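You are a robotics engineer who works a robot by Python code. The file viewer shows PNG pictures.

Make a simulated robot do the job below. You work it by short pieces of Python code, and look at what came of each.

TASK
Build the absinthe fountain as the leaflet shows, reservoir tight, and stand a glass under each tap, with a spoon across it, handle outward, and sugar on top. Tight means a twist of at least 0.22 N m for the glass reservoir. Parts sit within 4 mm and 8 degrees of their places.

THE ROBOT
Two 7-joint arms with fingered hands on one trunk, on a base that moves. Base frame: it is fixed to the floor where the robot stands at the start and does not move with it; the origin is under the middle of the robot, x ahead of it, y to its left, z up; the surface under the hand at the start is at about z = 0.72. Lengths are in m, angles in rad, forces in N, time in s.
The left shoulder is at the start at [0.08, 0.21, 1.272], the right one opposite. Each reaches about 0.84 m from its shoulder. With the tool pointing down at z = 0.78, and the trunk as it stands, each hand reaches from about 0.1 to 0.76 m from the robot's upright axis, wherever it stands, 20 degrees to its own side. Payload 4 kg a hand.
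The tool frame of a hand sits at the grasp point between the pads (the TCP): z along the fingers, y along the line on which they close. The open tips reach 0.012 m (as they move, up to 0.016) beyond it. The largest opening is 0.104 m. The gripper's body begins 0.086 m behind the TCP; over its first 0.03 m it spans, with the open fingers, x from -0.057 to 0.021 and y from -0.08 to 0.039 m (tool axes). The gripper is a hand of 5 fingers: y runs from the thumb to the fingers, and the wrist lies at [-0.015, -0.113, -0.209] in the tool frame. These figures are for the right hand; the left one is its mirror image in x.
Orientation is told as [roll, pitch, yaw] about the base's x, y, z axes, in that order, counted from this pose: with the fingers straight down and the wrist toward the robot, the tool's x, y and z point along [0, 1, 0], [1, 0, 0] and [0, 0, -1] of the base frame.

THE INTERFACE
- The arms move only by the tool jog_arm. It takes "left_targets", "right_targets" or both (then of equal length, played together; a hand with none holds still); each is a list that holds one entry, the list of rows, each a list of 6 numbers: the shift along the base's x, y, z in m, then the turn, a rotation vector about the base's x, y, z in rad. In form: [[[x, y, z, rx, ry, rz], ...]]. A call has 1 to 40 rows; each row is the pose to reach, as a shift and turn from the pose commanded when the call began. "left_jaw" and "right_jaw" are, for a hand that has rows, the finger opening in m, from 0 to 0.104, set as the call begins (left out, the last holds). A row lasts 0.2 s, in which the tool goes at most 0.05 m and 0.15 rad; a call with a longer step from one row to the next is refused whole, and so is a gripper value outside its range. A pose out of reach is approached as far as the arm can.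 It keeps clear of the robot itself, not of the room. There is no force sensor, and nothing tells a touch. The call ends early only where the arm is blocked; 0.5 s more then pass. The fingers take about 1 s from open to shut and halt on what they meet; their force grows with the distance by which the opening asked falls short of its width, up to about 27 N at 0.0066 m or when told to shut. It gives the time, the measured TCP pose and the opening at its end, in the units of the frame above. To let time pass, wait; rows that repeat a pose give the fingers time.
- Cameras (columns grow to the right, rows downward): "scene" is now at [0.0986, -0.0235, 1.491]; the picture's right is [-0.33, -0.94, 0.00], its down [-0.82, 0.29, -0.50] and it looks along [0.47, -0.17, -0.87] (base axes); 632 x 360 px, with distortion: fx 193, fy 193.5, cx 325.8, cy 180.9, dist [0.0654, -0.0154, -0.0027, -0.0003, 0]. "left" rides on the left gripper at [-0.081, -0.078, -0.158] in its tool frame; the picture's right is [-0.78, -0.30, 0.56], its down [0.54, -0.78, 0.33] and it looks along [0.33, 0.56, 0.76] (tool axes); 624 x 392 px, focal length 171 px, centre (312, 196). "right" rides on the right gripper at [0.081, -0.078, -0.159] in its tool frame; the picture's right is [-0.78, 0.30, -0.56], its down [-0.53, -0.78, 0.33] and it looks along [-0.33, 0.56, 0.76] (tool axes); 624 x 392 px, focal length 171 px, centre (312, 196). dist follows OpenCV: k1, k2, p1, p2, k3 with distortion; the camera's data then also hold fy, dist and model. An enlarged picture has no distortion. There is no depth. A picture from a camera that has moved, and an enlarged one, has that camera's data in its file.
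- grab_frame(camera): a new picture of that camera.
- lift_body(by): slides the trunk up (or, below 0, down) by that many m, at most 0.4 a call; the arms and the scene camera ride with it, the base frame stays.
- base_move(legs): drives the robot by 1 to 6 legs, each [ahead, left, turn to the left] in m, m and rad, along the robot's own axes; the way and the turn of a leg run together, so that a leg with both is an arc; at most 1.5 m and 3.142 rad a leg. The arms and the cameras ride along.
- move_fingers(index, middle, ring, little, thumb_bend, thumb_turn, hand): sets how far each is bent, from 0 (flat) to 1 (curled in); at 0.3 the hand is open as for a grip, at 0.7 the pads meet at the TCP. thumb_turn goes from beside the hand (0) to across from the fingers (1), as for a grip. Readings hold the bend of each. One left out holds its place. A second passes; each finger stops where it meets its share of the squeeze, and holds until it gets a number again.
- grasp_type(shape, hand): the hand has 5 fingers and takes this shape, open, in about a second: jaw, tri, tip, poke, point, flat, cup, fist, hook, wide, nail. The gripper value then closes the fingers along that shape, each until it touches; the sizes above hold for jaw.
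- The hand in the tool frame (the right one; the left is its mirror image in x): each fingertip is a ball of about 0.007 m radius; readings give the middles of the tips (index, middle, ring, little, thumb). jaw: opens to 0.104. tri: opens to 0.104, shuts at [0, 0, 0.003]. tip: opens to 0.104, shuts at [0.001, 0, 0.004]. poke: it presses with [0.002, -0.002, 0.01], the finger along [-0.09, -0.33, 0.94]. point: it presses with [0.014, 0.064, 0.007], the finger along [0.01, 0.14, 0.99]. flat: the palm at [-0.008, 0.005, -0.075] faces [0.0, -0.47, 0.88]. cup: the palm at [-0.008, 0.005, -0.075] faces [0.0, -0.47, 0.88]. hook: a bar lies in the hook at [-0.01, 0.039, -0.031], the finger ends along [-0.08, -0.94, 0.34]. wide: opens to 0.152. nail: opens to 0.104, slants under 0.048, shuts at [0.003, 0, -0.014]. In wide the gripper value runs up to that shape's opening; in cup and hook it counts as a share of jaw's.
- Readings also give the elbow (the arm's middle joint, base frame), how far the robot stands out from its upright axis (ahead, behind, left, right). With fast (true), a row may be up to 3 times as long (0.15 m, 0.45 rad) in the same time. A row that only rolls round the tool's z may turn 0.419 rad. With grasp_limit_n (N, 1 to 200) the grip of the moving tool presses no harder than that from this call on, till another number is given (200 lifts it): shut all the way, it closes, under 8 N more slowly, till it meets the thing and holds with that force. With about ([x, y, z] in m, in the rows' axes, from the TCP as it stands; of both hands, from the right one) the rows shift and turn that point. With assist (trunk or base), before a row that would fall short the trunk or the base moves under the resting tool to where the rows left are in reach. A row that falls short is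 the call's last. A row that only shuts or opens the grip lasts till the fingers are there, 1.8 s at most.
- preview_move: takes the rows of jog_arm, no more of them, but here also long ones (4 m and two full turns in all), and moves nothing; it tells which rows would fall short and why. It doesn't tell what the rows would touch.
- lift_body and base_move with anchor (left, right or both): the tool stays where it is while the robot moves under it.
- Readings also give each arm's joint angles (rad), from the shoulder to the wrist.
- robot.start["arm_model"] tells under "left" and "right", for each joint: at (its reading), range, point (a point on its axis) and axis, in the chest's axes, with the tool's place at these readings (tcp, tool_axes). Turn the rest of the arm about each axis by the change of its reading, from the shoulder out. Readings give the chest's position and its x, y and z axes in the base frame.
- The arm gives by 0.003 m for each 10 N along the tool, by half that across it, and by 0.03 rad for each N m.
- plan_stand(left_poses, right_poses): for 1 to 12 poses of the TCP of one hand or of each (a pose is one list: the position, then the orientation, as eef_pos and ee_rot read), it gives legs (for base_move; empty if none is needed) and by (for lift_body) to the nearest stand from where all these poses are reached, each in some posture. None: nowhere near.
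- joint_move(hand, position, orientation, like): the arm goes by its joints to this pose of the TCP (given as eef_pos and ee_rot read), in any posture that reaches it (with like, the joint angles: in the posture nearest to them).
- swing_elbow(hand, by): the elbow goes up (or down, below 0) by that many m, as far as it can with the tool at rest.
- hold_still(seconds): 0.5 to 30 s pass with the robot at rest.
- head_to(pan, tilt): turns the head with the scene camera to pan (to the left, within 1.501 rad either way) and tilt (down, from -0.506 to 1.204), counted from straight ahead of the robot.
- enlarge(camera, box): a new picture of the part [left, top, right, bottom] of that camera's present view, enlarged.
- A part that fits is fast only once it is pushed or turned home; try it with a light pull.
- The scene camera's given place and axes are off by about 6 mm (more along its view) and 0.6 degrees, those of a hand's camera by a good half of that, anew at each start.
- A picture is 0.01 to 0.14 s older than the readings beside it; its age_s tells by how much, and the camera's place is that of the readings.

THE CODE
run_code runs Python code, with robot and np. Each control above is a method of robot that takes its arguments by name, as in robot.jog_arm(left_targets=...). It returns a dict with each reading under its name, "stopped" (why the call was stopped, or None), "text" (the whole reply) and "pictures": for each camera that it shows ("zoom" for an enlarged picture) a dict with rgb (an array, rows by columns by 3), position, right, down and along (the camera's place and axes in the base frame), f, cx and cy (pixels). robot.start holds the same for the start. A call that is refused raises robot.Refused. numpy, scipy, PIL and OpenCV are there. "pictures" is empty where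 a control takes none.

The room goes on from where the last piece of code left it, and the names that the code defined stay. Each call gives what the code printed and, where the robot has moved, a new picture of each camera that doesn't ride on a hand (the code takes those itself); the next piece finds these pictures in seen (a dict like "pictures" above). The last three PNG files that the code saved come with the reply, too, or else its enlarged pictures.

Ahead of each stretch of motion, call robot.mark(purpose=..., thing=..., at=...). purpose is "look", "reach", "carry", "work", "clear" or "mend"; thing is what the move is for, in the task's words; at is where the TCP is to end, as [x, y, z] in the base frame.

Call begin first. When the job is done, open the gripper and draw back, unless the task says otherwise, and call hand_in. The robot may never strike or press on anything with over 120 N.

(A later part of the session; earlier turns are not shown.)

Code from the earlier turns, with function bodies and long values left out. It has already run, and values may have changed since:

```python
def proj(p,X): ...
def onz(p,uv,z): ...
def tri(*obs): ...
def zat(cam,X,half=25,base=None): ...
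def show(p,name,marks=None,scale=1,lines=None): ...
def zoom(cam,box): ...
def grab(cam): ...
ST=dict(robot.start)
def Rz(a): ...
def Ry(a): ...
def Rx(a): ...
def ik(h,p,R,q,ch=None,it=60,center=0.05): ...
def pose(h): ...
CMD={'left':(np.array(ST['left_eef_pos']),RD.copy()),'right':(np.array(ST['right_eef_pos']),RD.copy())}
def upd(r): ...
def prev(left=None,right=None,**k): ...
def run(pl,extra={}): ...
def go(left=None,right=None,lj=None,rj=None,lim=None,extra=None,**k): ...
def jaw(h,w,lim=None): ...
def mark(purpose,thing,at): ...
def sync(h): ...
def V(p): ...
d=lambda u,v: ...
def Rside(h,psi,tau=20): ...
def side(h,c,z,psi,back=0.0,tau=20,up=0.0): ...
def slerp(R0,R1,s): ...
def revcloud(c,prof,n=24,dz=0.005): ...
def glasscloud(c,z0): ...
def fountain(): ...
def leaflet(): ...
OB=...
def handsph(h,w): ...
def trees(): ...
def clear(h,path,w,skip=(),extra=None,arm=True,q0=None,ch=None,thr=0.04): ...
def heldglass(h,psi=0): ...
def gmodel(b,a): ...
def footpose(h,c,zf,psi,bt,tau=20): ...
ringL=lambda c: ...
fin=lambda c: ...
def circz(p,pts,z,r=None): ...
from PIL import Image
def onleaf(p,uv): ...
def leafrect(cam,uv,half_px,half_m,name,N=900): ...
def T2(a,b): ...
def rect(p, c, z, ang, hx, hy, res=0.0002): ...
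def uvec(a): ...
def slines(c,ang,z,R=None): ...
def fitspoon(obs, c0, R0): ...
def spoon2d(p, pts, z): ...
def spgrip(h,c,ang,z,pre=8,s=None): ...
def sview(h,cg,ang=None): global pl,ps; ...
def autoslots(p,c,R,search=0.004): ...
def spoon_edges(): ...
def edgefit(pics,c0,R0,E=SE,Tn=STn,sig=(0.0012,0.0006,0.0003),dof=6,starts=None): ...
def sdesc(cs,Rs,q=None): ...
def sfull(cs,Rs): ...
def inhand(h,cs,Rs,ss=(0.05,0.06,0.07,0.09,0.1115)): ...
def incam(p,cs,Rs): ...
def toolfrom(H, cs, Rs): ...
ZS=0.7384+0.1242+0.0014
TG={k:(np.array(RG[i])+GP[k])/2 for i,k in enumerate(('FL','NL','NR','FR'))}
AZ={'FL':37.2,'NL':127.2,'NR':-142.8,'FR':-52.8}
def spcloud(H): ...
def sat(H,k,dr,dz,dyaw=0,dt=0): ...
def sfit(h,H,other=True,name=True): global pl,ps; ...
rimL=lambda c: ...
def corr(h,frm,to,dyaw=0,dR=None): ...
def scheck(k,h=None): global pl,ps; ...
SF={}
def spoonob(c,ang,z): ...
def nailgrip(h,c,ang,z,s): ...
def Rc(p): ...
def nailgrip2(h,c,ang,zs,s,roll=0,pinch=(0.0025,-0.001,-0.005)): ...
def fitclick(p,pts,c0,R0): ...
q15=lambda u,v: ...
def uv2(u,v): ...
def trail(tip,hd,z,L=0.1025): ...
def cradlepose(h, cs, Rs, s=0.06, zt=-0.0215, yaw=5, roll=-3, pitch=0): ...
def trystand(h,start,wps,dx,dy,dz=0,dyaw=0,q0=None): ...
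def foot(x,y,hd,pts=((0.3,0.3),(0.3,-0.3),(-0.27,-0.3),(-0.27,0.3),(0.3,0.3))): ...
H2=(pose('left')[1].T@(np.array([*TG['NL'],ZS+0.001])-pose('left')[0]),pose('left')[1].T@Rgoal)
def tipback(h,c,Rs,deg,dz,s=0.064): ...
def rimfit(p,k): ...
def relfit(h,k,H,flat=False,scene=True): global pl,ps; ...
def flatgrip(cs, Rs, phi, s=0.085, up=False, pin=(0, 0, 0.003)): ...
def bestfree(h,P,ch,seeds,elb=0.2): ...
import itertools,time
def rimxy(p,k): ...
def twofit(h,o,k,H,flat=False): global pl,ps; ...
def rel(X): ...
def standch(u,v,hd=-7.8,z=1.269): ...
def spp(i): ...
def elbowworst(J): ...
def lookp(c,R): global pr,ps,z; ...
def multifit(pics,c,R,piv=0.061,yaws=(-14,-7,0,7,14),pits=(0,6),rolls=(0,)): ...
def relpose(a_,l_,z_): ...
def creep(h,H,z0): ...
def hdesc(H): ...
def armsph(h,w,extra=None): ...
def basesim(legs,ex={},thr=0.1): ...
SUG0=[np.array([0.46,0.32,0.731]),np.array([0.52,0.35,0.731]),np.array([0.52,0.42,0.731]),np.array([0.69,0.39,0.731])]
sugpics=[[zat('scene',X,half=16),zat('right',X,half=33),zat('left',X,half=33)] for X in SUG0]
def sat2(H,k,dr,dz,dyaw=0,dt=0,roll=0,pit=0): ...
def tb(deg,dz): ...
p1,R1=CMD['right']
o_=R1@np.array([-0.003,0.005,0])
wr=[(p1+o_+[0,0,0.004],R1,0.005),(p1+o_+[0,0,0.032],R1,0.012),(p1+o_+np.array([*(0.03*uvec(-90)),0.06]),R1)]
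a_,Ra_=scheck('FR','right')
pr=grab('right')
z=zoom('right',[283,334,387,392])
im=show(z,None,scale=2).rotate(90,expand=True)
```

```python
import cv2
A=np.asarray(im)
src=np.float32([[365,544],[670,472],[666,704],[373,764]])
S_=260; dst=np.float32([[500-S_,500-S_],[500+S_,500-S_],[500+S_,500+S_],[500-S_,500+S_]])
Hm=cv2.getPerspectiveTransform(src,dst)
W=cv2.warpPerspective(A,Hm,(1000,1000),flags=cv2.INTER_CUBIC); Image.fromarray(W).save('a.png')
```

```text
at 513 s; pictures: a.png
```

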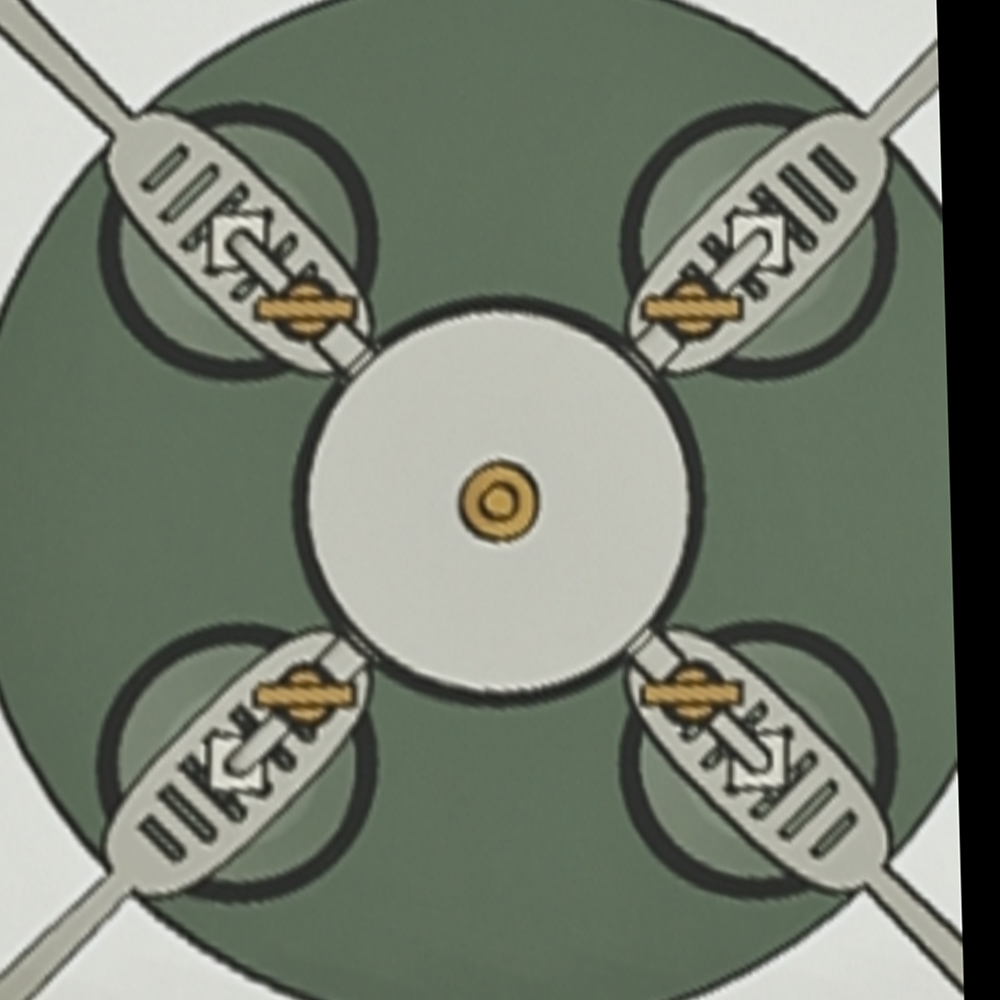

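```python
from scipy import ndimage
def blob(p,X,rad=0.03):
    im=p['rgb'].astype(float); wh=(im.min(2)/(im.max(2)+1)>0.72)&(im.min(2)>90)
    lab,n=ndimage.label(ndimage.binary_opening(wh,iterations=2)); u,v=proj(p,X); best=None
    for i in range(1,n+1):
        m=lab==i
        if m.sum()<150: continue
        cy,cx=ndimage.center_of_mass(m); dd=np.hypot(cx-u,cy-v)
        if best is None or dd<best[0]: best=(dd,cx,cy,m)
    return best
def cubeE(a,cams=None):
    E=[];T=[]; s=np.linspace(-0.85,0.85,7)
    for ax in range(3):
        o=[i for i in range(3) if i!=ax]
        for s1 in (-1,1):
            for s2 in (-1,1):
                for t in s:
                    e=np.zeros(3); e[ax]=t; e[o[0]]=s1; e[o[1]]=s2; E.append(e*a/2); T.append(np.eye(3)[ax])
    return np.array(E),np.array(T)
def cubeL(c,R,a=0.016):
    L=[]
    for ax in range(3):
        o=[i for i in range(3) if i!=ax]
        for s1 in (-1,1):
            for s2 in (-1,1):
                e=np.zeros((2,3)); e[:,ax]=(-1,1); e[:,o[0]]=s1; e[:,o[1]]=s2; L.append(c+e@R.T*a/2)
    return L
CORN=np.array(list(itertools.product((-1,1),repeat=3)),float)
def silfit(pics,masks,c0,a=0.016,freea=False):
    cont=[]
    for m in masks:
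        cs,_=cv2.findContours(m.astype(np.uint8),cv2.RETR_EXTERNAL,cv2.CHAIN_APPROX_NONE); cont.append(max(cs,key=len)[:,0,:].astype(float)[::2])
    from scipy.spatial import ConvexHull
    def res(x):
        aa=x[3]/1000 if freea else a; c=np.array([c0[0]+x[0]/1000,c0[1]+x[1]/1000,c0[2]-a/2+aa/2]); out=[]
        for p,C in zip(pics,cont):
            U=np.array(proj(p,c+CORN@Rz(x[2]).T*aa/2)); eq=ConvexHull(U).equations
            out.append(((C@eq[:,:2].T+eq[:,2]).max(1)+0.5)/(p['f']/np.linalg.norm(np.array(p['position'])-c)/1000))
        return np.concatenate(out)
    from scipy.optimize import least_squares
    s=min((least_squares(res,[0,0,y0]+([a*1000] if freea else []),loss='soft_l1',f_scale=0.3) for y0 in (0,22,45,67)),key=lambda s:s.cost)
    return np.array([c0[0]+s.x[0]/1000,c0[1]+s.x[1]/1000,c0[2]]),(s.x[2]+52.8)%90-52.8,(s.x[3] if freea else a*1000),np.sqrt(np.mean(s.fun**2))
SUG=[]; ims=[]
for i,X in enumerate(SUG0):
    row=[]
    for j,p in enumerate(sugpics[i][:2]):
        b_=blob(p,X); c0=onz(p,(b_[1],b_[2]),0.7308)
        c,yaw,aa,rms=silfit([p],[b_[3]],c0,freea=True); print(i,j,np.round(c,4),'yaw %.1f size %.1f rms %.2f'%(yaw,aa,rms))
        if j==0: SUG.append((c,yaw))
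        u,v=proj(p,c); im=show(p,None,scale=2,lines=cubeL(c,Rz(yaw),aa/1000)); row.append(np.asarray(im.crop((int(2*u-150),int(2*v-150),int(2*u+150),int(2*v+150)))))
    ims.append(np.vstack(row))
Image.fromarray(np.hstack(ims)).save('a.png')
```

```text
0 0 [0.4612 0.3087 0.7308] yaw -13.9 size 15.6 rms 0.11
0 1 [0.46   0.3103 0.7308] yaw -13.4 size 15.6 rms 0.17
1 0 [0.5159 0.3376 0.7308] yaw -10.1 size 15.5 rms 0.12
1 1 [0.5148 0.34   0.7308] yaw -9.3 size 15.2 rms 0.58
2 0 [0.5225 0.4031 0.7308] yaw 34.7 size 15.6 rms 0.14
2 1 [0.5203 0.4054 0.7308] yaw -48.4 size 15.4 rms 0.71
3 0 [0.6911 0.3786 0.7308] yaw -40.1 size 15.5 rms 0.14
3 1 [0.6879 0.3798 0.7308] yaw -38.3 size 15.8 rms 0.22
at 513 s; pictures: a.png
```

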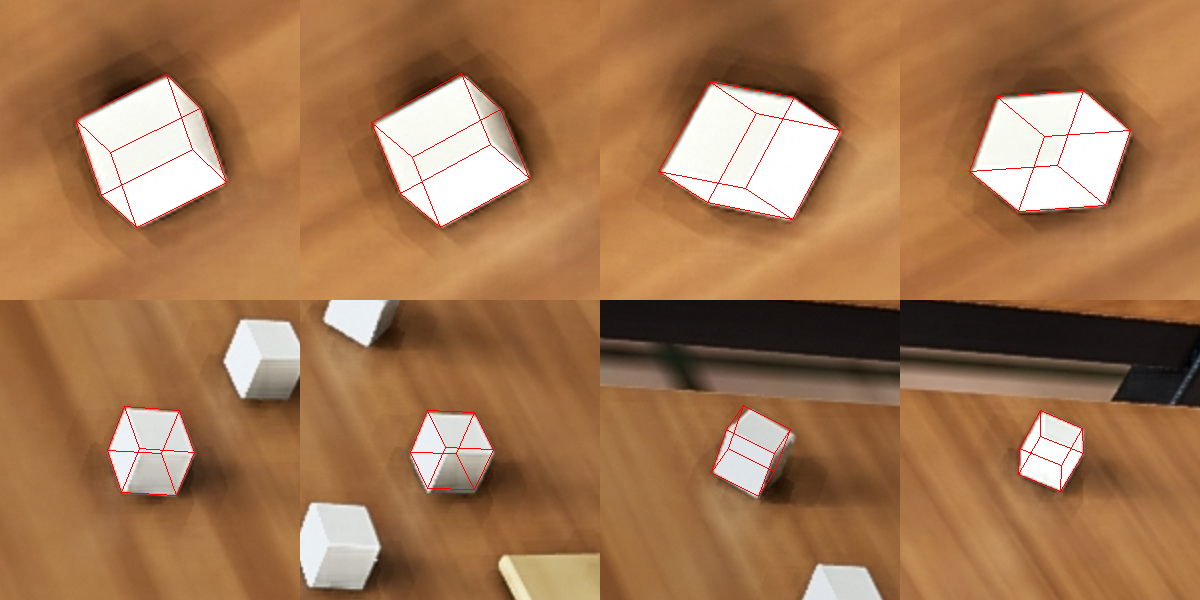

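```python
PL=cradlepose('left',*spp(2),s=0.061,zt=-0.0175,yaw=5)
PN=sat(H2,'NL',0,0); PN2=cradlepose('left',np.array([*TG['NL'],ZS]),Rz(AZ['NL']),zt=-0.025,yaw=0)
sl=[np.array([-0.6,0.1,0.0,1.6,-0.7,-1.4,1.6]),np.array([-0.3,0.6,0.6,0.8,1.0,-1.0,-1.0])]
out=[]
for u,v,th,z in itertools.product((-0.14,-0.10,-0.06),(0.0,0.06,0.12),(-15,-25,-35),(1.12,1.17)):
    ch=standch(u,v,th-7.8,z)
    q,e,m,J=ik('left',*PL,sl[1],ch,it=60)
    if e>1e-3 or q[3]<0.4: continue
    q2,e2,m2,J2=ik('left',*PN,sl[0],ch,it=100); q3,e3,m3,J3=ik('left',*PN2,q2,ch,it=60)
    out.append((round(min(m2,m3),2) if max(e2,e3)<1e-3 else -1,(u,v,th,z),round(q[3],2),np.round(J[3],2),np.round(q2,1),np.round(ch[1].T@(J2[3]-ch[0]),2),np.round(ch[1].T@(J2[5]-ch[0]),2)))
for o in sorted(out,key=lambda t:-t[0])[:12]: print(*o)
```

```text
0.3 (-0.06, 0.06, -35, 1.12) 0.56 [0.37 0.23 0.92] [ 1.1 -0.7 -1.4  2.3 -1.3 -1.5  1.2] [-0.02  0.05 -0.23] [ 0.24  0.09 -0.09]
0.15 (-0.06, 0.12, -25, 1.12) 0.61 [0.36 0.29 0.92] [-1.5  0.4  0.8  1.9 -1.2 -1.9  1.4] [ 0.07  0.1  -0.28] [ 0.28 -0.   -0.09]
0.07 (-0.06, 0.12, -35, 1.12) 0.74 [0.36 0.27 0.9 ] [-1.5  0.3  0.9  2.1 -1.1 -1.9  1.5] [ 0.07  0.13 -0.29] [ 0.28  0.04 -0.09]
0.02 (-0.06, 0.06, -25, 1.12) 0.44 [0.37 0.25 0.94] [-1.2  0.1  0.5  2.1 -1.  -2.   1.4] [ 0.08  0.18 -0.3 ] [ 0.25  0.05 -0.09]
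0.02 (-0.06, 0.12, -35, 1.17) 0.56 [0.37 0.26 0.95] [-1.   0.1  0.3  2.  -0.9 -2.   1.7] [ 0.07  0.21 -0.3 ] [ 0.28  0.04 -0.14]
at 513 s; pictures: none, as the robot has not moved
```

```python
for u,v,th,z in ((0.0,0.16,-5,1.15),(0.0,0.16,-10,1.17),(0.02,0.14,-10,1.17),(0.01,0.18,-5,1.17)):
    q,e,m,J=ik('left',*PL,sl[1],standch(u,v,th-7.8,z),it=80); print(u,v,th,z,'e %.4f q4 %.2f'%(e,q[3]),np.round(J[3],2))
hd=np.degrees(ST['robot x, y, heading'][2])
p1,R1=CMD['right']
wr=[([0.44,-0.43,0.95],slerp(R1,Rside('right',hd+50,58),0.5)),(relpose(0.29,-0.43,0.99),Rside('right',hd+50,58))]
pl_=prev(right=wr,v=0.045); q_=clear('right',pl_['right'],0.04,thr=0.07); print(np.round(q_,2))
```

```text
0.0 0.16 -5 1.15 e 0.0000 q4 0.58 [0.36 0.35 0.94]
0.0 0.16 -10 1.17 e 0.0000 q4 0.64 [0.36 0.34 0.94]
0.02 0.14 -10 1.17 e 0.0000 q4 0.77 [0.36 0.34 0.93]
0.01 0.18 -5 1.17 e 0.0000 q4 0.60 [0.36 0.35 0.95]
16 rows: every row is in reach
right fingertips at the last pose, as now bent (base frame): [[0.192, -0.58, 0.995], [0.143, -0.587, 1.033], [0.128, -0.597, 1.031], [0.117, -0.605, 1.029], [0.138, -0.541, 0.982]]
right 16 rows: {'fountain': (69, 'prox', 0), 'gB': (53, 'tip', 0), 'sFR': (29, 'tip', 0)}
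[ 1.33  0.26  0.09  2.14  0.86 -1.97  0.  ]
at 513 s; pictures: scene
```

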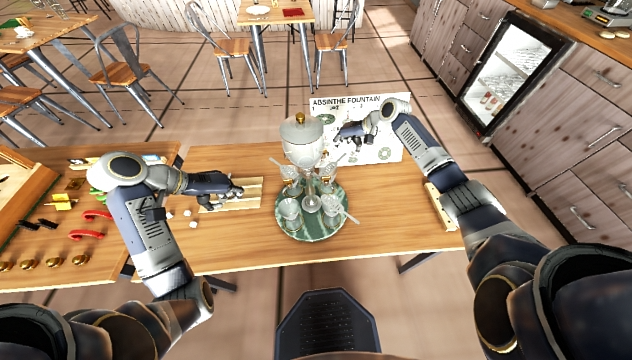

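```python
Rp=Rside('right',hd+45,45)
wr=[([0.44,-0.43,0.94],slerp(R1,Rp,0.5)),(relpose(0.30,-0.43,0.98),Rp)]
pl_=prev(right=wr,v=0.045); q_=clear('right',pl_['right'],0.04,thr=0.07); print(np.round(q_,2))
mark('clear','spoon on the far-right glass',wr[-1][0])
r=go(right=wr,v=0.045)
print(ST['right_eef_pos'],ST['right_elbow'],ST['right_joint angles'])
def legto(u,v,th):
    bx,by,bh=ST['robot x, y, heading']; dxy=uv2(u,v)[:2]-[bx,by]; tu=np.radians(th-7.8)-bh
    a_=Rz(-np.degrees(bh+tu/2))[:2,:2]@dxy
    return [round(float(a_[0]),3),round(float(a_[1]),3),round(float(tu),3)]
legs=[legto(0.005,0.17,-5)]; print(legs); ch=basesim(legs)
```

```text
17 rows: every row is in reach
right fingertips at the last pose, as now bent (base frame): [[0.2, -0.583, 0.985], [0.145, -0.591, 1.014], [0.129, -0.599, 1.007], [0.119, -0.606, 1.002], [0.152, -0.538, 0.971]]
right 17 rows: {'fountain': (69, 'prox', 0), 'gB': (53, 'tip', 0), 'sFR': (29, 'tip', 0)}
[ 1.18  0.16  0.32  2.06  0.98 -1.87  0.04]
[0.1799, -0.5691, 0.9803] [-0.0161, -0.3499, 0.9211] [1.66, 0.168, -0.19, 2.053, 1.038, -1.81, 0.077]
[[0.042, 0.28, -0.097]]
{} leg 0.116
end [ 0.028  0.168 -0.223] u 0.005 v 0.170 th -5.0
left [0.5   0.324 0.93 ]
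right [ 0.223 -0.322  0.98 ]
at 517 s; pictures: scene
```

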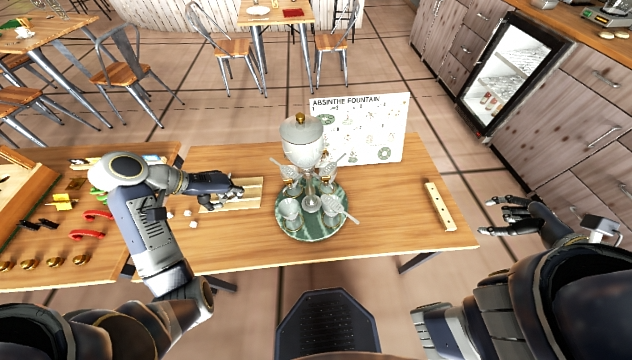

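```python
mark('reach','last spoon on the rack',PL[0])
r=upd(robot.base_move(legs=legs)); print(r['stopped'],ST['robot x, y, heading'])
r=upd(robot.lift_body(by=-0.06))
sync('left'); sync('right'); print(ST['chest position'],ST['left_eef_pos'],ST['right_eef_pos'])
c3,R3=spp(2)
ps=zat('scene',c3+R3@np.array([0.03,0,0]),half=22); pl=zat('left',c3+R3@np.array([0.03,0,0]),half=50)
for p in (ps,pl):
    a,Ra,qa=edgefit([p],c3,R3,dof=3,starts=[(0,0,0),(3,0,0),(-3,0,0),(0,3,0),(0,-3,0)]); sdesc(a,Ra,qa)
show(ps,'a.png',scale=1.5,lines=sfull(c3,R3)); show(pl,'b.png',scale=1.5,lines=sfull(c3,R3))
hov=(PL[0]+np.array([0,0,0.018]),PL[1])
wl=[(hov[0]+np.array([-0.025,0.02,0.05]),hov[1]),hov]
pl_=prev(left=wl+[PL,tipback('left',c3,R3,0,0) and (PL[0]+[0,0,0.026],R3@Ry(14)@R3.T@PL[1])],v=0.04)
```

```text
None [0.0352, 0.1597, -0.217]
[0.032, 0.1626, 1.1618] [0.497, 0.3251, 0.8697] [0.227, -0.3234, 0.9215]
spoon [0.5725 0.2036 0.7365] yaw -9.0 handle-up 0.0 roll 0.0 score 0.93
spoon [0.5736 0.2018 0.7365] yaw -8.8 handle-up 0.0 roll 0.0 score 0.71
11 rows: every row is in reach
left fingertips at the last pose, as now bent (base frame): [[0.637, 0.172, 0.759], [0.657, 0.195, 0.788], [0.675, 0.197, 0.792], [0.687, 0.199, 0.796], [0.64, 0.211, 0.759]]
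at 521 s; pictures: scene, a.png, b.png
```

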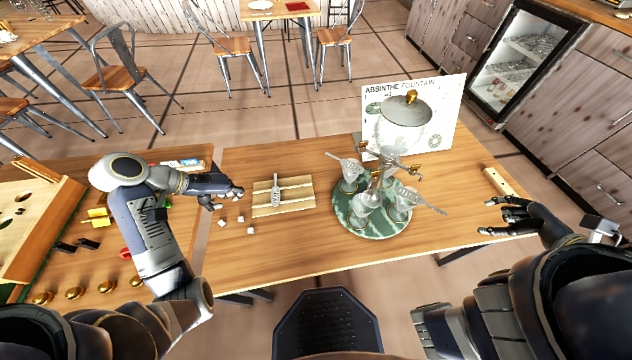

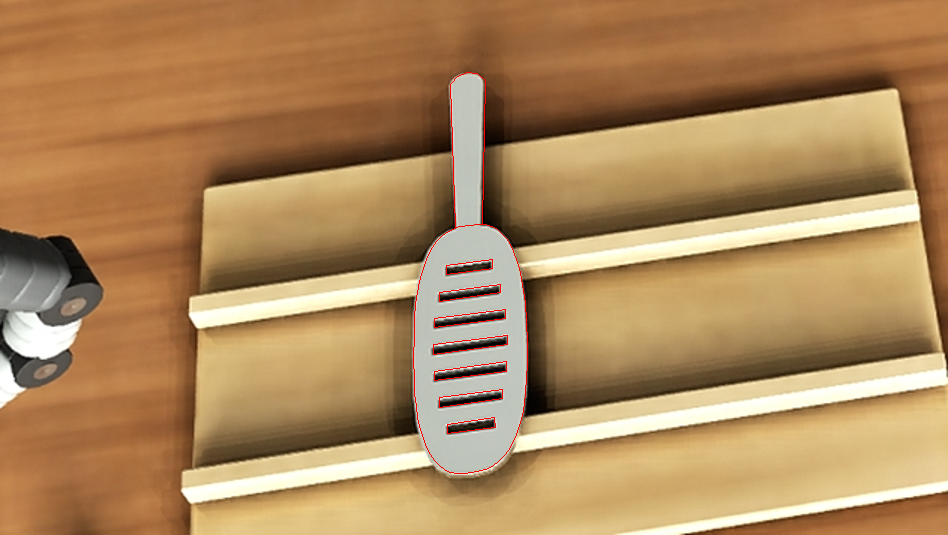

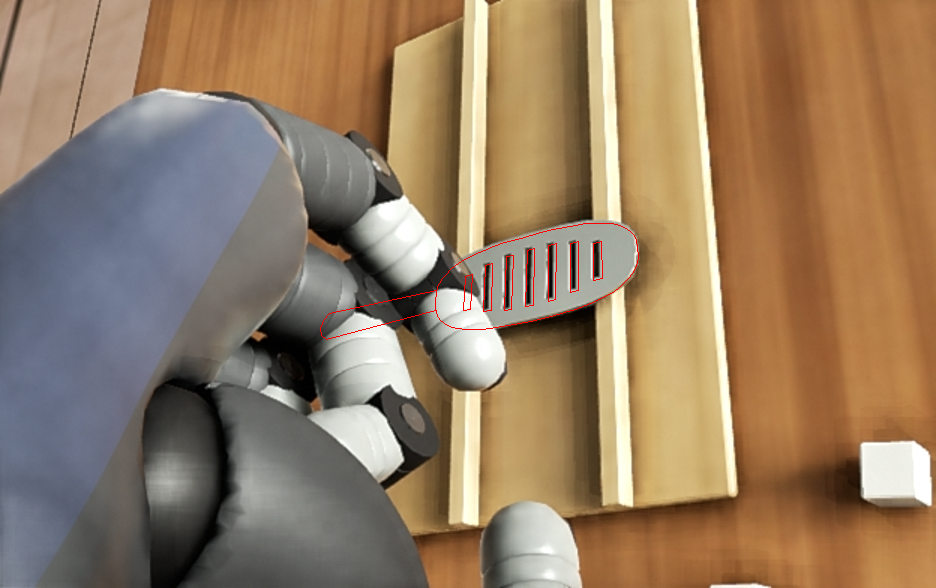

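```python
r=go(left=wl,lj=0.020,v=0.04)
def lookh(h,c,R,fit=True):
    global ps,pr,z
    print(ST[h+'_eef_pos'],np.round(CMD[h][0],4),ST[h+'_fingertips'],ST[h+'_width'])
    ps=zat('scene',c+R@np.array([0.04,0,0]),half=19); pr=zat(h,c+R@np.array([0.04,0,0]),half=70)
    a,Ra,qa=edgefit([pr],c,R,starts=[(0,0,0,0,0,0),(0,0,2,0,-3,0)]); sdesc(a,Ra,qa); inhand(h,a,Ra)
    show(ps,'a.png',scale=1.5); show(pr,'b.png',scale=1.5,lines=sfull(a,Ra))
    z=zat(h,c+R@np.array([0.06,0,0]),half=33); show(z,'c.png',scale=1.5)
    return a,Ra
a,Ra=lookh('left',c3,R3)
```

```text
[0.6355, 0.1884, 0.7367] [0.6361 0.1913 0.7364] [[-0.0028, 0.0173, -0.0139], [0.009, -0.0046, -0.0472], [0.0257, -0.0069, -0.0551], [0.036, -0.0074, -0.0615], [-0.0023, -0.0184, -0.0154]] 0.0203
spoon [0.5725 0.2032 0.7375] yaw -8.9 handle-up 0.0 roll -2.7 score 0.82
0.050:[-14.1, -6.1, -0.5]; 0.060:[-4.1, -5.2, -0.5]; 0.070:[5.8, -4.4, -0.4]; 0.090:[25.8, -2.8, -0.3]; 0.112:[47.2, -1.0, -0.3]
at 523 s; pictures: scene, a.png, b.png, c.png
```

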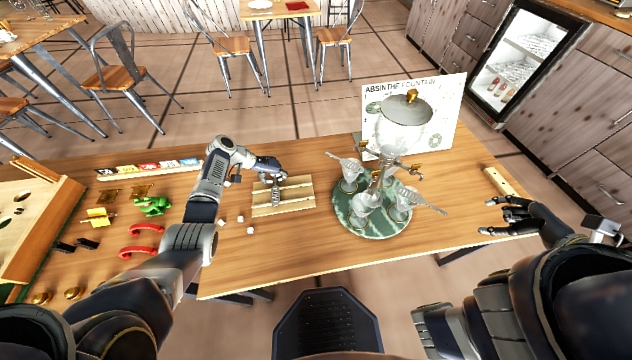

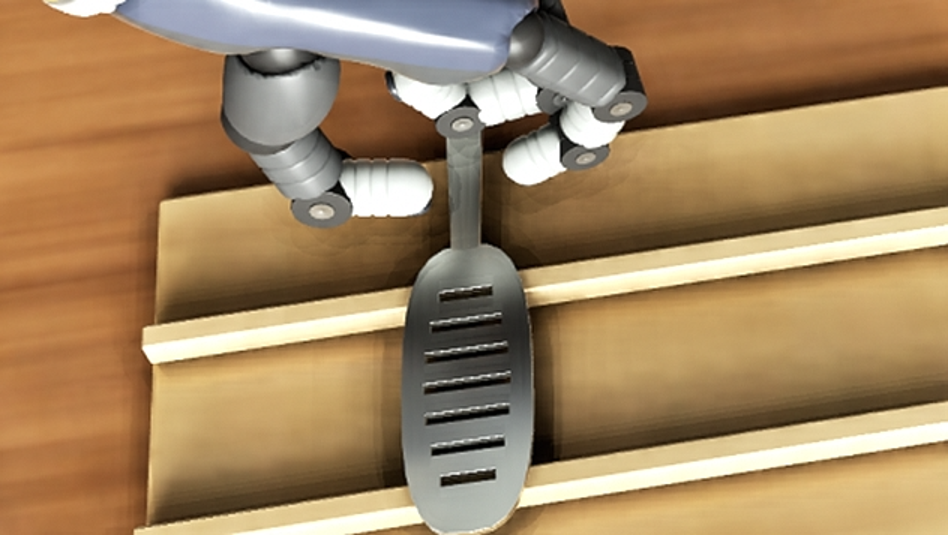

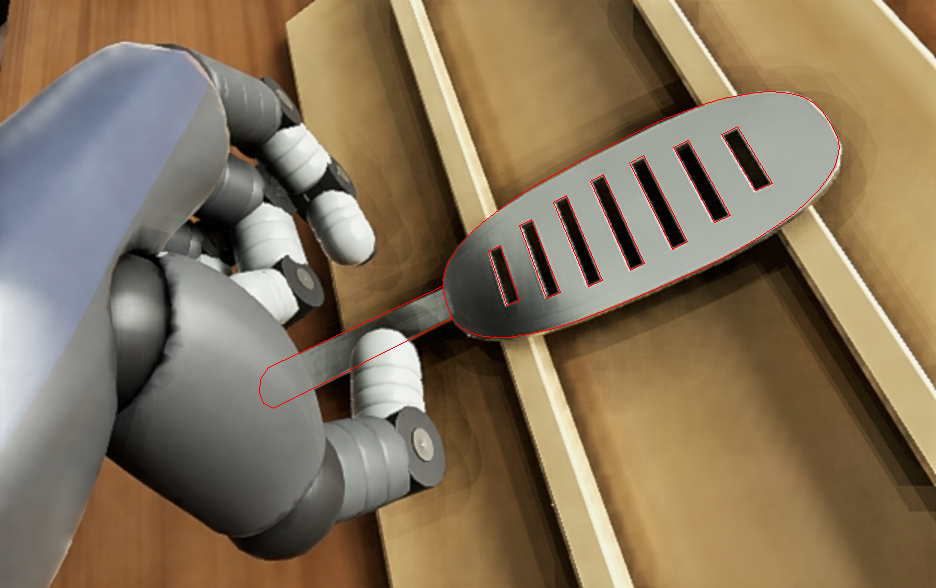

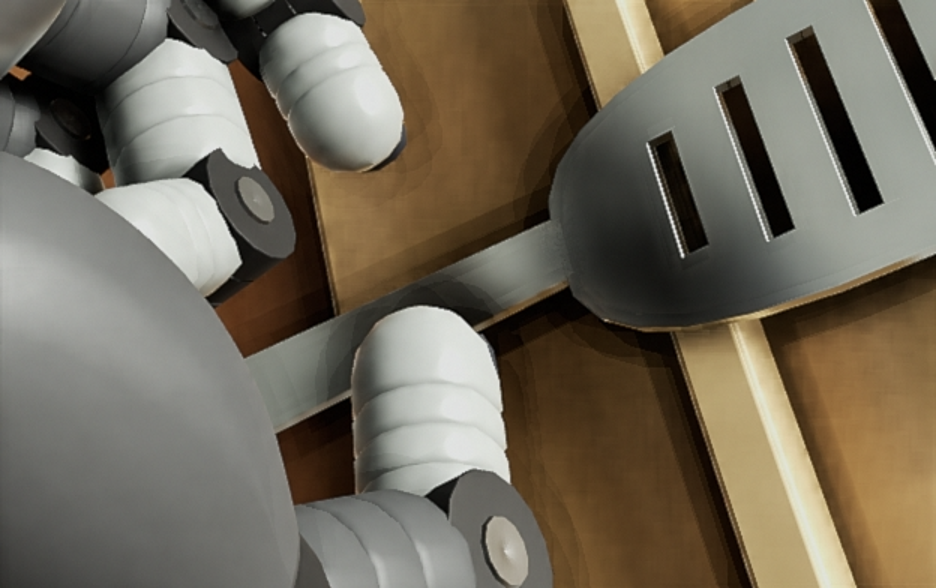

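```python
b,Rb,qb=edgefit([ps],c3,R3,dof=3)
for nm,obs in (('thumb tip',[(ps,d(406,187)),(z,d(426,378))]),('idx tip',[(ps,d(529,161)),(z,d(346,114))]),('shoulder',[(ps,d(465,246)),(z,d(560,250))]),('mid DIP',[(ps,d(462,124)),(z,d(255,198))])):
    X,e_=tri(*obs); print(nm,np.round(X,4),np.round(Rb.T@(X-b)*1000,1),e_)
```

```text
thumb tip [0.6334 0.2076 0.751 ] [59.2 13.5 14.5] [0.0001, 0.0001]
idx tip [0.6305 0.1725 0.7525] [ 61.9 -21.6  16. ] [0.0003, 0.0003]
shoulder [0.6181 0.1963 0.7372] [45.9 -0.1  0.7] [0.0002, 0.0002]
mid DIP [0.6361 0.1872 0.7691] [65.1 -6.3 32.6] [0.0002, 0.0002]
at 523 s; pictures: none, as the robot has not moved
```

```python
p1,R1=CMD['left']; o_=Rb@np.array([0.0015,0.004,0])
r=go(left=[(p1+o_+[0,0,-0.004],R1,0.006),(p1+o_+[0,0,-0.0198],R1)],v=0.008,smooth=1.0)
a,Ra=lookh('left',c3,R3)
```

```text
[0.639, 0.1937, 0.7179] [0.6382 0.195  0.7166] [[-0.0028, 0.0173, -0.0139], [0.009, -0.0046, -0.0472], [0.0257, -0.0069, -0.0551], [0.036, -0.0074, -0.0615], [-0.0034, -0.0183, -0.0163]] 0.0204
spoon [0.5724 0.2034 0.7374] yaw -9.2 handle-up -0.6 roll -2.1 score 0.83
0.050:[-17.3, 0.4, -18.3]; 0.060:[-7.4, 1.3, -18.2]; 0.070:[2.6, 2.2, -18.0]; 0.090:[22.5, 4.0, -17.7]; 0.112:[43.9, 5.8, -17.3]
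at 524 s; pictures: scene, a.png, b.png, c.png
```

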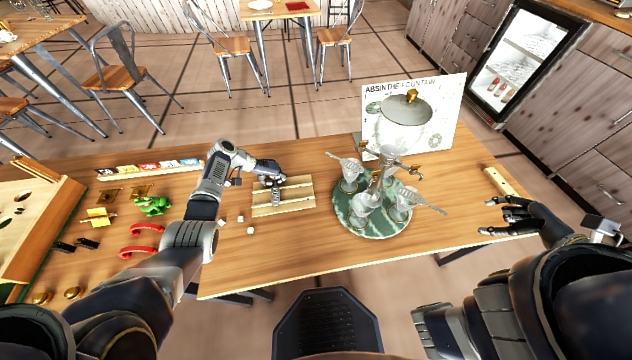

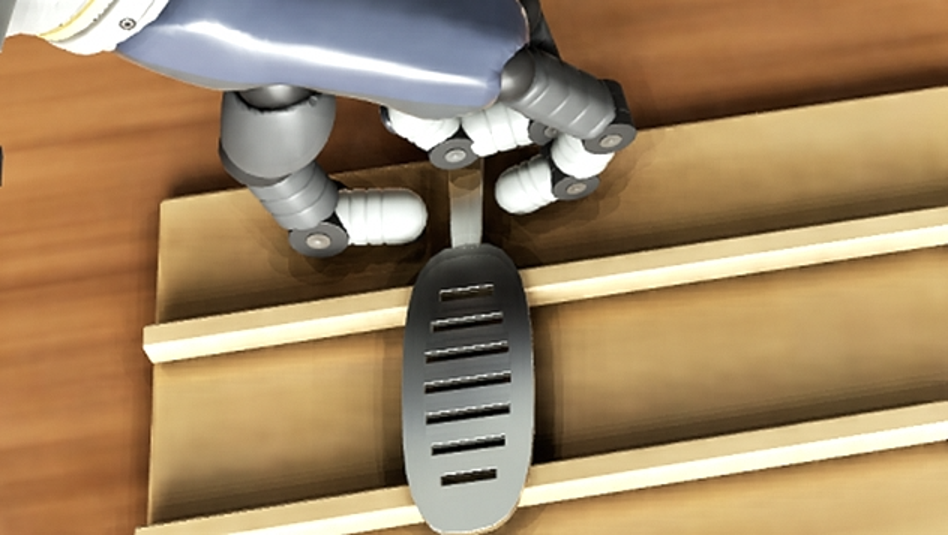

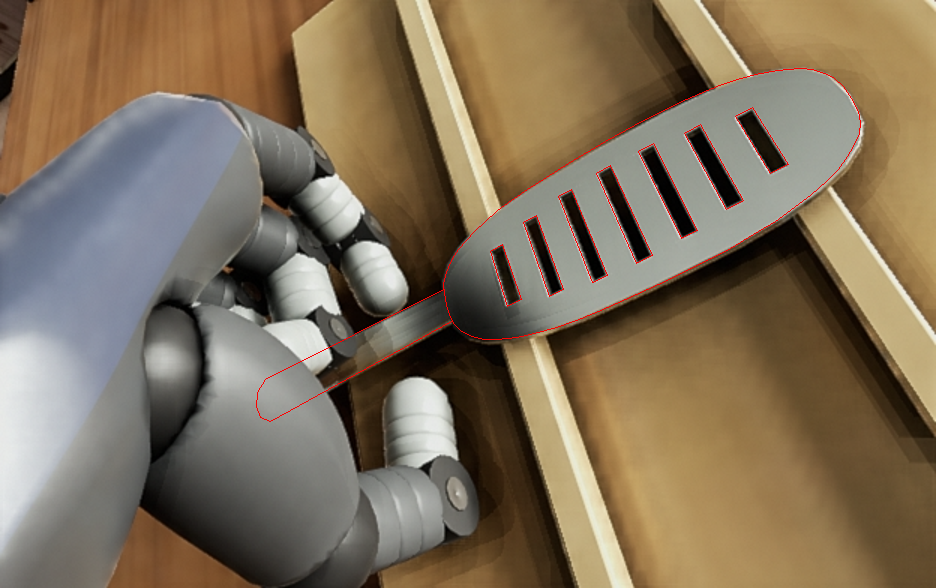

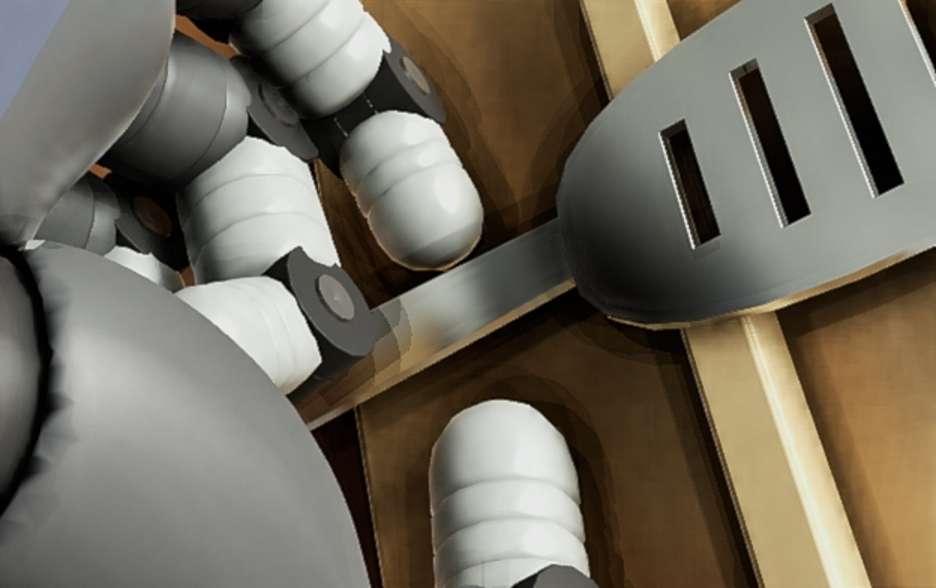

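```python
p1,R1=CMD['left']; t1=(p1+R1@np.array([0,0.0022,0]),R1)
r=go(left=[t1],v=0.01,smooth=0.1)
r=jaw('left',0.002,lim=5)
print(ST['left_width'],ST['left_fingertips'])
r=run({'left':[t1]*4},{'grasp_limit_n':13})
a,Ra=lookh('left',c3,R3)
```

```text
0.0063 [[-0.0043, 0.0087, -0.0137], [0.009, -0.0046, -0.0472], [0.0249, -0.0068, -0.056], [0.036, -0.0074, -0.0615], [-0.0021, -0.0138, -0.0157]]
[0.6384, 0.1909, 0.7176] [0.638  0.1928 0.7167] [[-0.0044, 0.0024, -0.015], [0.008, -0.0032, -0.0594], [0.0246, -0.0064, -0.0642], [0.0365, -0.0062, -0.0696], [-0.0032, -0.008, -0.0152]] 0.0001
spoon [0.5724 0.2031 0.7387] yaw -9.5 handle-up 2.9 roll -2.5 score 0.84
0.050:[-17.0, -1.5, -23.0]; 0.060:[-7.1, -0.5, -23.4]; 0.070:[2.9, 0.5, -23.9]; 0.090:[22.8, 2.5, -24.8]; 0.112:[44.1, 4.6, -25.8]
at 527 s; pictures: scene, a.png, b.png, c.png
```

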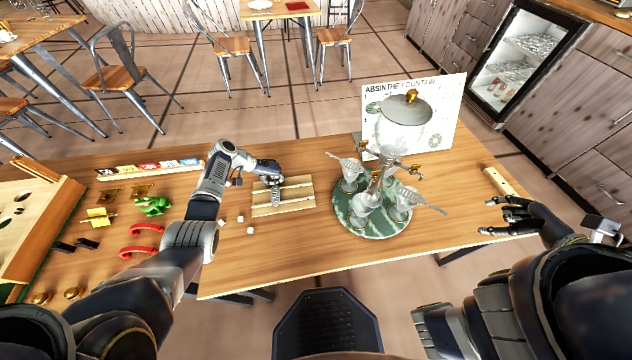

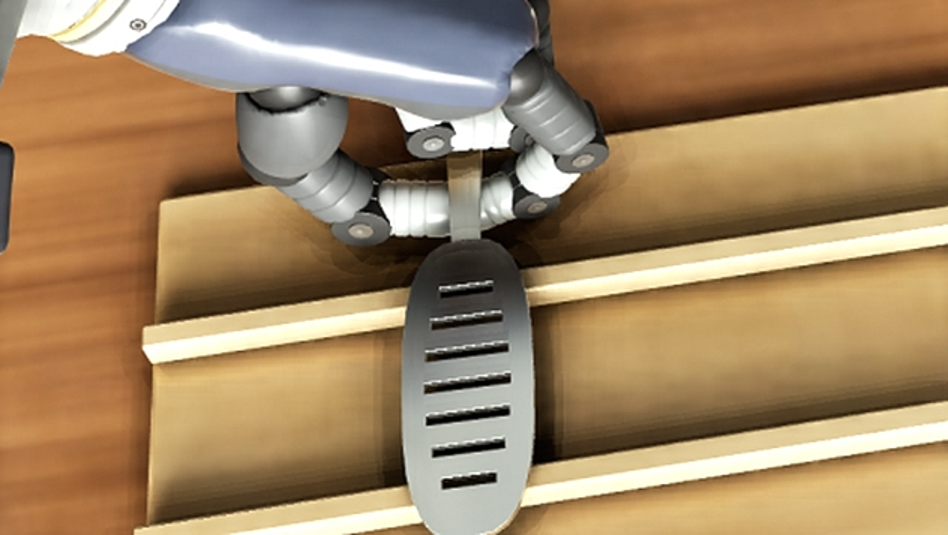

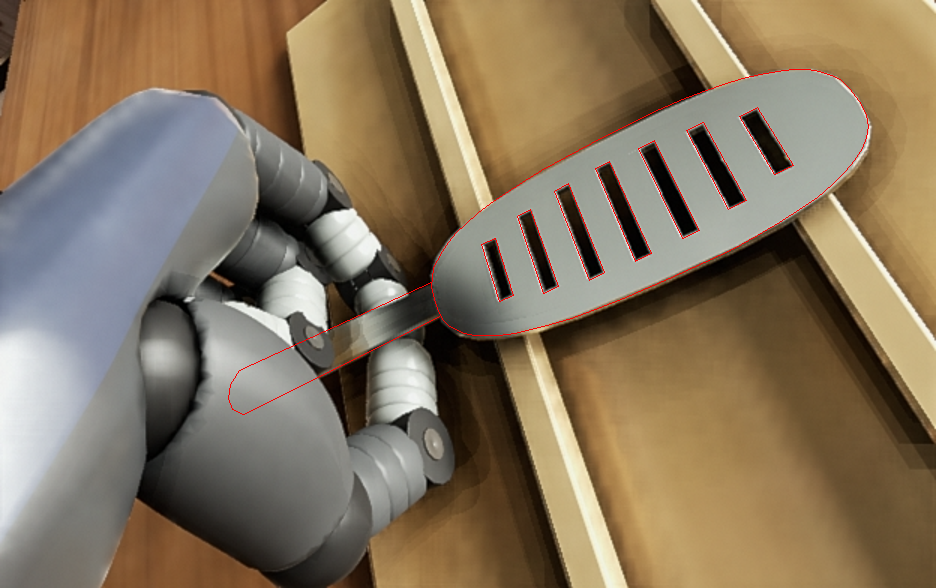

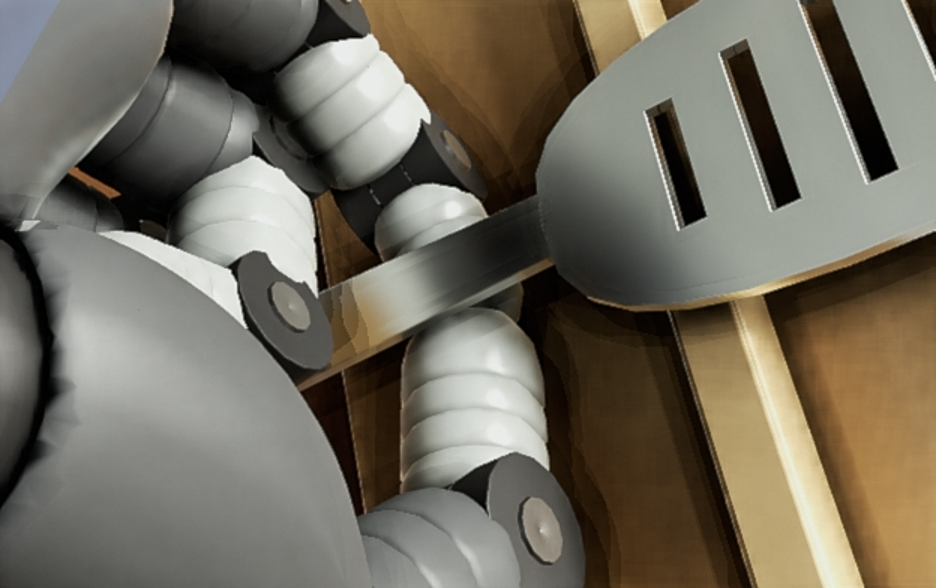

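```python
cs_,Rs_=np.array([0.5724,0.2031,0.7387]),Rz(-9.4)
def tbl(deg,dz,rl):
    piv=cs_+Rs_@np.array([0.063,0,-0.001]); dR=Rs_@Ry(deg)@Rx(-rl)@Rs_.T
    return corr('left',piv,piv+np.array([0,0,dz]),dR=dR)
wps=[(*tbl(0,0.003,0),0.0012),tbl(8,0.007,2),tbl(14,0.014,3),tbl(16,0.026,3)]
pl_=prev(left=wps,v=0.005,w=0.05)
mark('carry','last spoon off the rack',wps[-1][0])
r=go(left=wps,v=0.005,w=0.05,lim=4)
a,Ra=lookh('left',cs_+np.array([0,0,0.025]),Rs_)
a,Ra=multifit([ps,pr],cs_+np.array([0,0,0.025]),Rs_,yaws=(-6,0,6,12),pits=(0,4)); inhand('left',a,Ra); show(pr,'b.png',scale=1.5,lines=sfull(a,Ra)); print(ST['left_bend'])
```

```text
12 rows: every row is in reach
left fingertips at the last pose, as now bent (base frame): [[0.633, 0.192, 0.758], [0.657, 0.199, 0.797], [0.675, 0.201, 0.796], [0.687, 0.2, 0.799], [0.635, 0.202, 0.758]]
[0.6291, 0.1937, 0.7424] [0.632  0.1927 0.7426] [[-0.0037, 0.003, -0.0134], [0.008, -0.0028, -0.0548], [0.025, -0.0064, -0.0633], [0.0372, -0.007, -0.0673], [-0.0017, -0.0082, -0.015]] 0.0001
spoon [0.5701 0.207  0.7732] yaw -8.7 handle-up 7.0 roll 3.0 score 0.38
0.050:[-19.8, -2.7, -32.2]; 0.060:[-10.6, -1.5, -36.0]; 0.070:[-1.5, -0.4, -39.9]; 0.090:[16.9, 1.9, -47.5]; 0.112:[36.6, 4.3, -55.7]
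spoon [0.5683 0.199  0.7671] yaw -4.3 handle-up 0.4 roll -2.5 score 0.68
0.050:[-17.3, 0.8, -20.4]; 0.060:[-7.7, 1.1, -23.2]; 0.070:[1.9, 1.4, -26.0]; 0.090:[21.1, 2.0, -31.6]; 0.112:[41.7, 2.7, -37.6]
[0.76, 0.98, 1.0, 1.0, 0.5, 1.0]
at 530 s; pictures: scene, a.png, c.png, b.png
```

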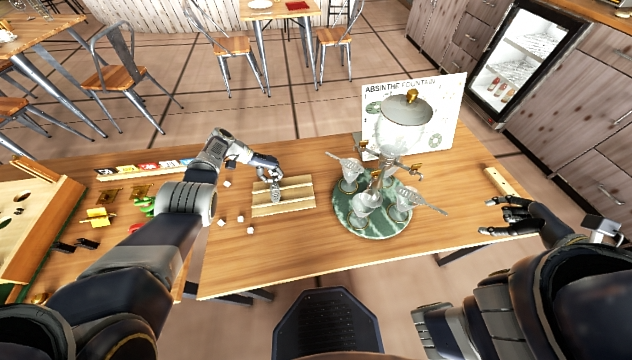

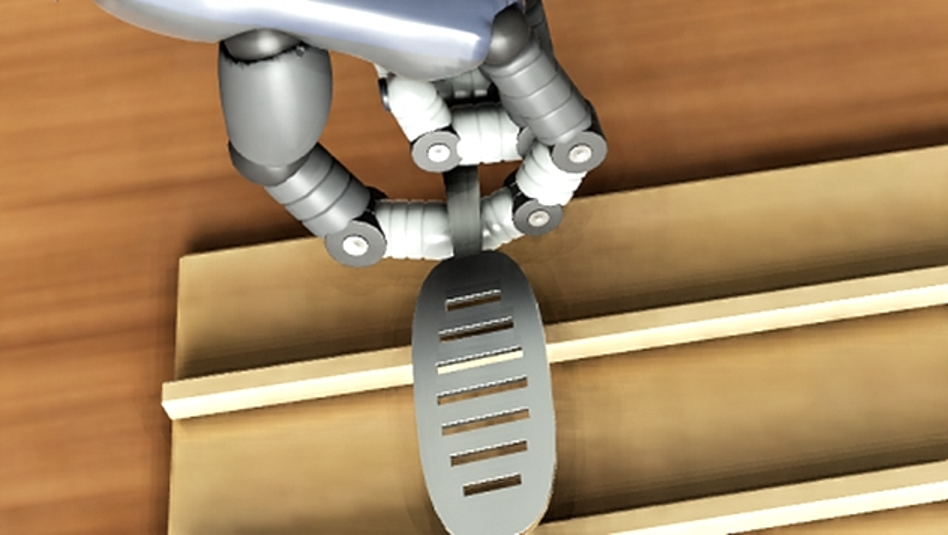

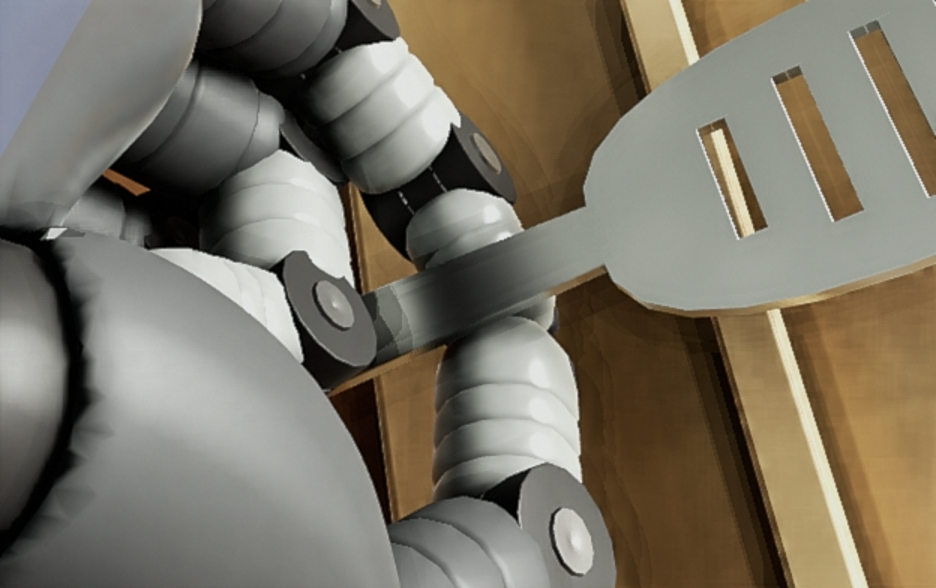

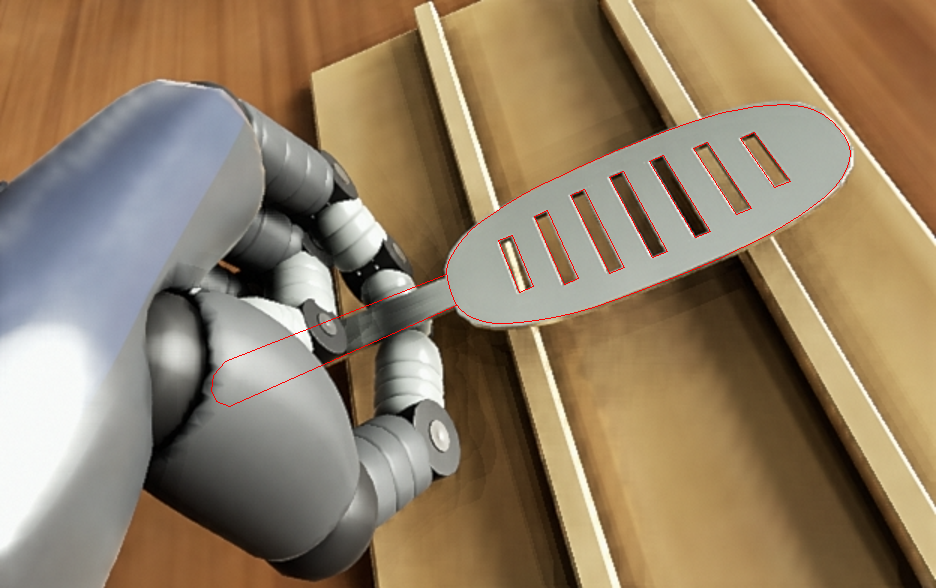

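```python
pt,Rt=pose('left'); H4=(Rt.T@(a-pt),Rt.T@Ra); z0=zoom('left',[230,130,440,270]); hdesc(H4)
mark('carry','last spoon to the near-left glass',sat(H4,'NL',0,0.01)[0])
r=upd(robot.lift_body(by=0.095))
H4a,za=creep('left',H4,z0); hdesc(H4a)
legs=[legto(-0.125,-0.01,0)]; print(legs); ch=basesim(legs,{'left':spcloud(H4)})
```

```text
in hand: origin [-65.5  -0.7  -7. ] yaw 1.8 pitch 16.3
spoon [0.569  0.1977 0.8606] yaw -4.5 handle-up -0.5 roll -2.9 score 0.72
0.050:[-18.0, 2.0, -19.9]; 0.060:[-8.4, 2.3, -22.6]; 0.070:[1.2, 2.7, -25.2]; 0.090:[20.5, 3.3, -30.5]; 0.112:[41.2, 4.1, -36.2]
in hand: origin [-66.4   0.3  -7.3] yaw 2.0 pitch 15.4
[[-0.131, -0.178, 0.081]]
{('left', 'gC'): (99, 'held', 0, 11)} leg 0.132
end [-0.125  0.008 -0.136] u -0.125 v -0.010 th 0.0
left [0.466 0.089 0.835]
right [ 0.107 -0.46   1.013]
at 532 s; pictures: scene, b.png
```

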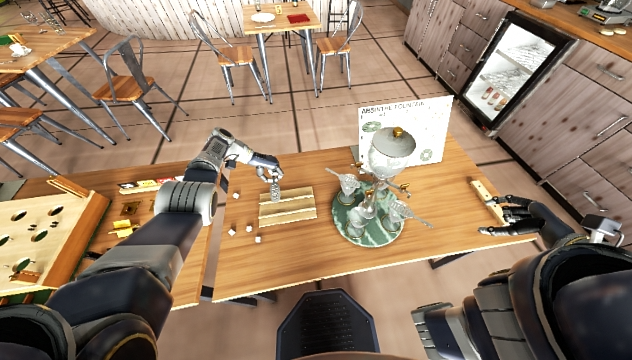

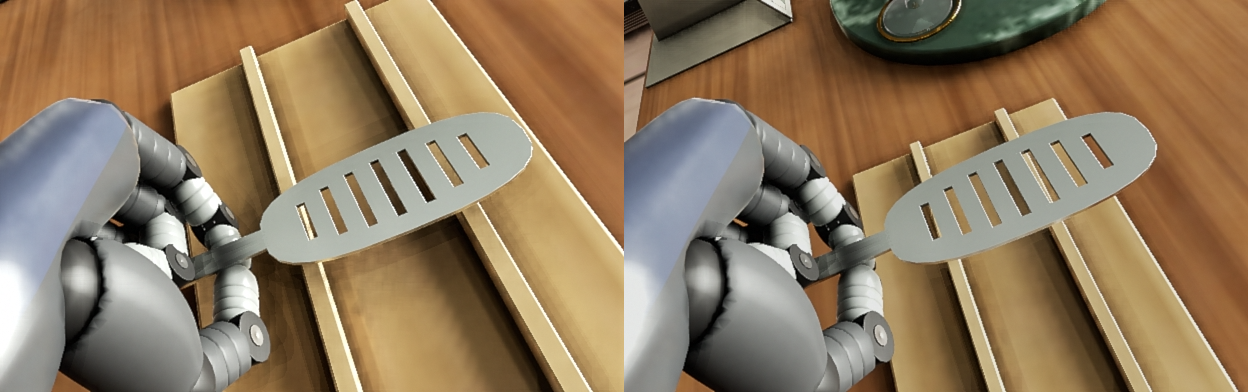

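```python
r=upd(robot.base_move(legs=legs)); print(r['stopped'],ST['robot x, y, heading'])
sync('left'); sync('right')
H4b,zb=creep('left',H4a,za); hdesc(H4b); H4=H4b
wl=[toolfrom(H4,[0.385,0.065,0.882],Rz(55)@Rx(-2.5)),toolfrom(H4,[0.362,0.015,0.892],Rz(102)@Rx(-2.5)),sat2(H4,'NL',0.025,0.022,-3,-0.004,-2.5,0.5),sat2(H4,'NL',0,0.011,0,0,-2.5,0.5)]
pl_=prev(left=wl,v=0.025,w=0.11); q_=clear('left',pl_['left'],0.002,extra=spcloud(H4),thr=0.07); print(np.round(q_,2),ST['left_joint angles'],ST['left_elbow'])
```

```text
None [-0.1345, 0.0085, -0.136]
spoon [0.4021 0.0873 0.8613] yaw 0.8 handle-up -0.3 roll -2.3 score 0.77
0.050:[-17.7, -0.7, -20.4]; 0.060:[-8.1, -0.5, -23.0]; 0.070:[1.5, -0.2, -25.7]; 0.090:[20.8, 0.2, -31.1]; 0.112:[41.5, 0.7, -36.8]
in hand: origin [-66.1  -1.8  -7.6] yaw 1.3 pitch 15.5
23 rows: every row is in reach
left fingertips at the last pose, as now bent (base frame): [[0.343, -0.011, 0.866], [0.323, 0.001, 0.902], [0.309, 0.014, 0.905], [0.3, 0.024, 0.907], [0.333, -0.016, 0.866]]
left 23 rows: {'fountain': (40, 'held', 22), 'gC': (12, 'held', 22)}
[-0.15  0.25 -0.65  1.58 -0.59 -1.55  1.64] [0.173, 1.14, -0.353, 0.086, 1.07, -1.51, -1.616] [0.2397, 0.2218, 1.1139]
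at 534 s; pictures: scene, b.png
```

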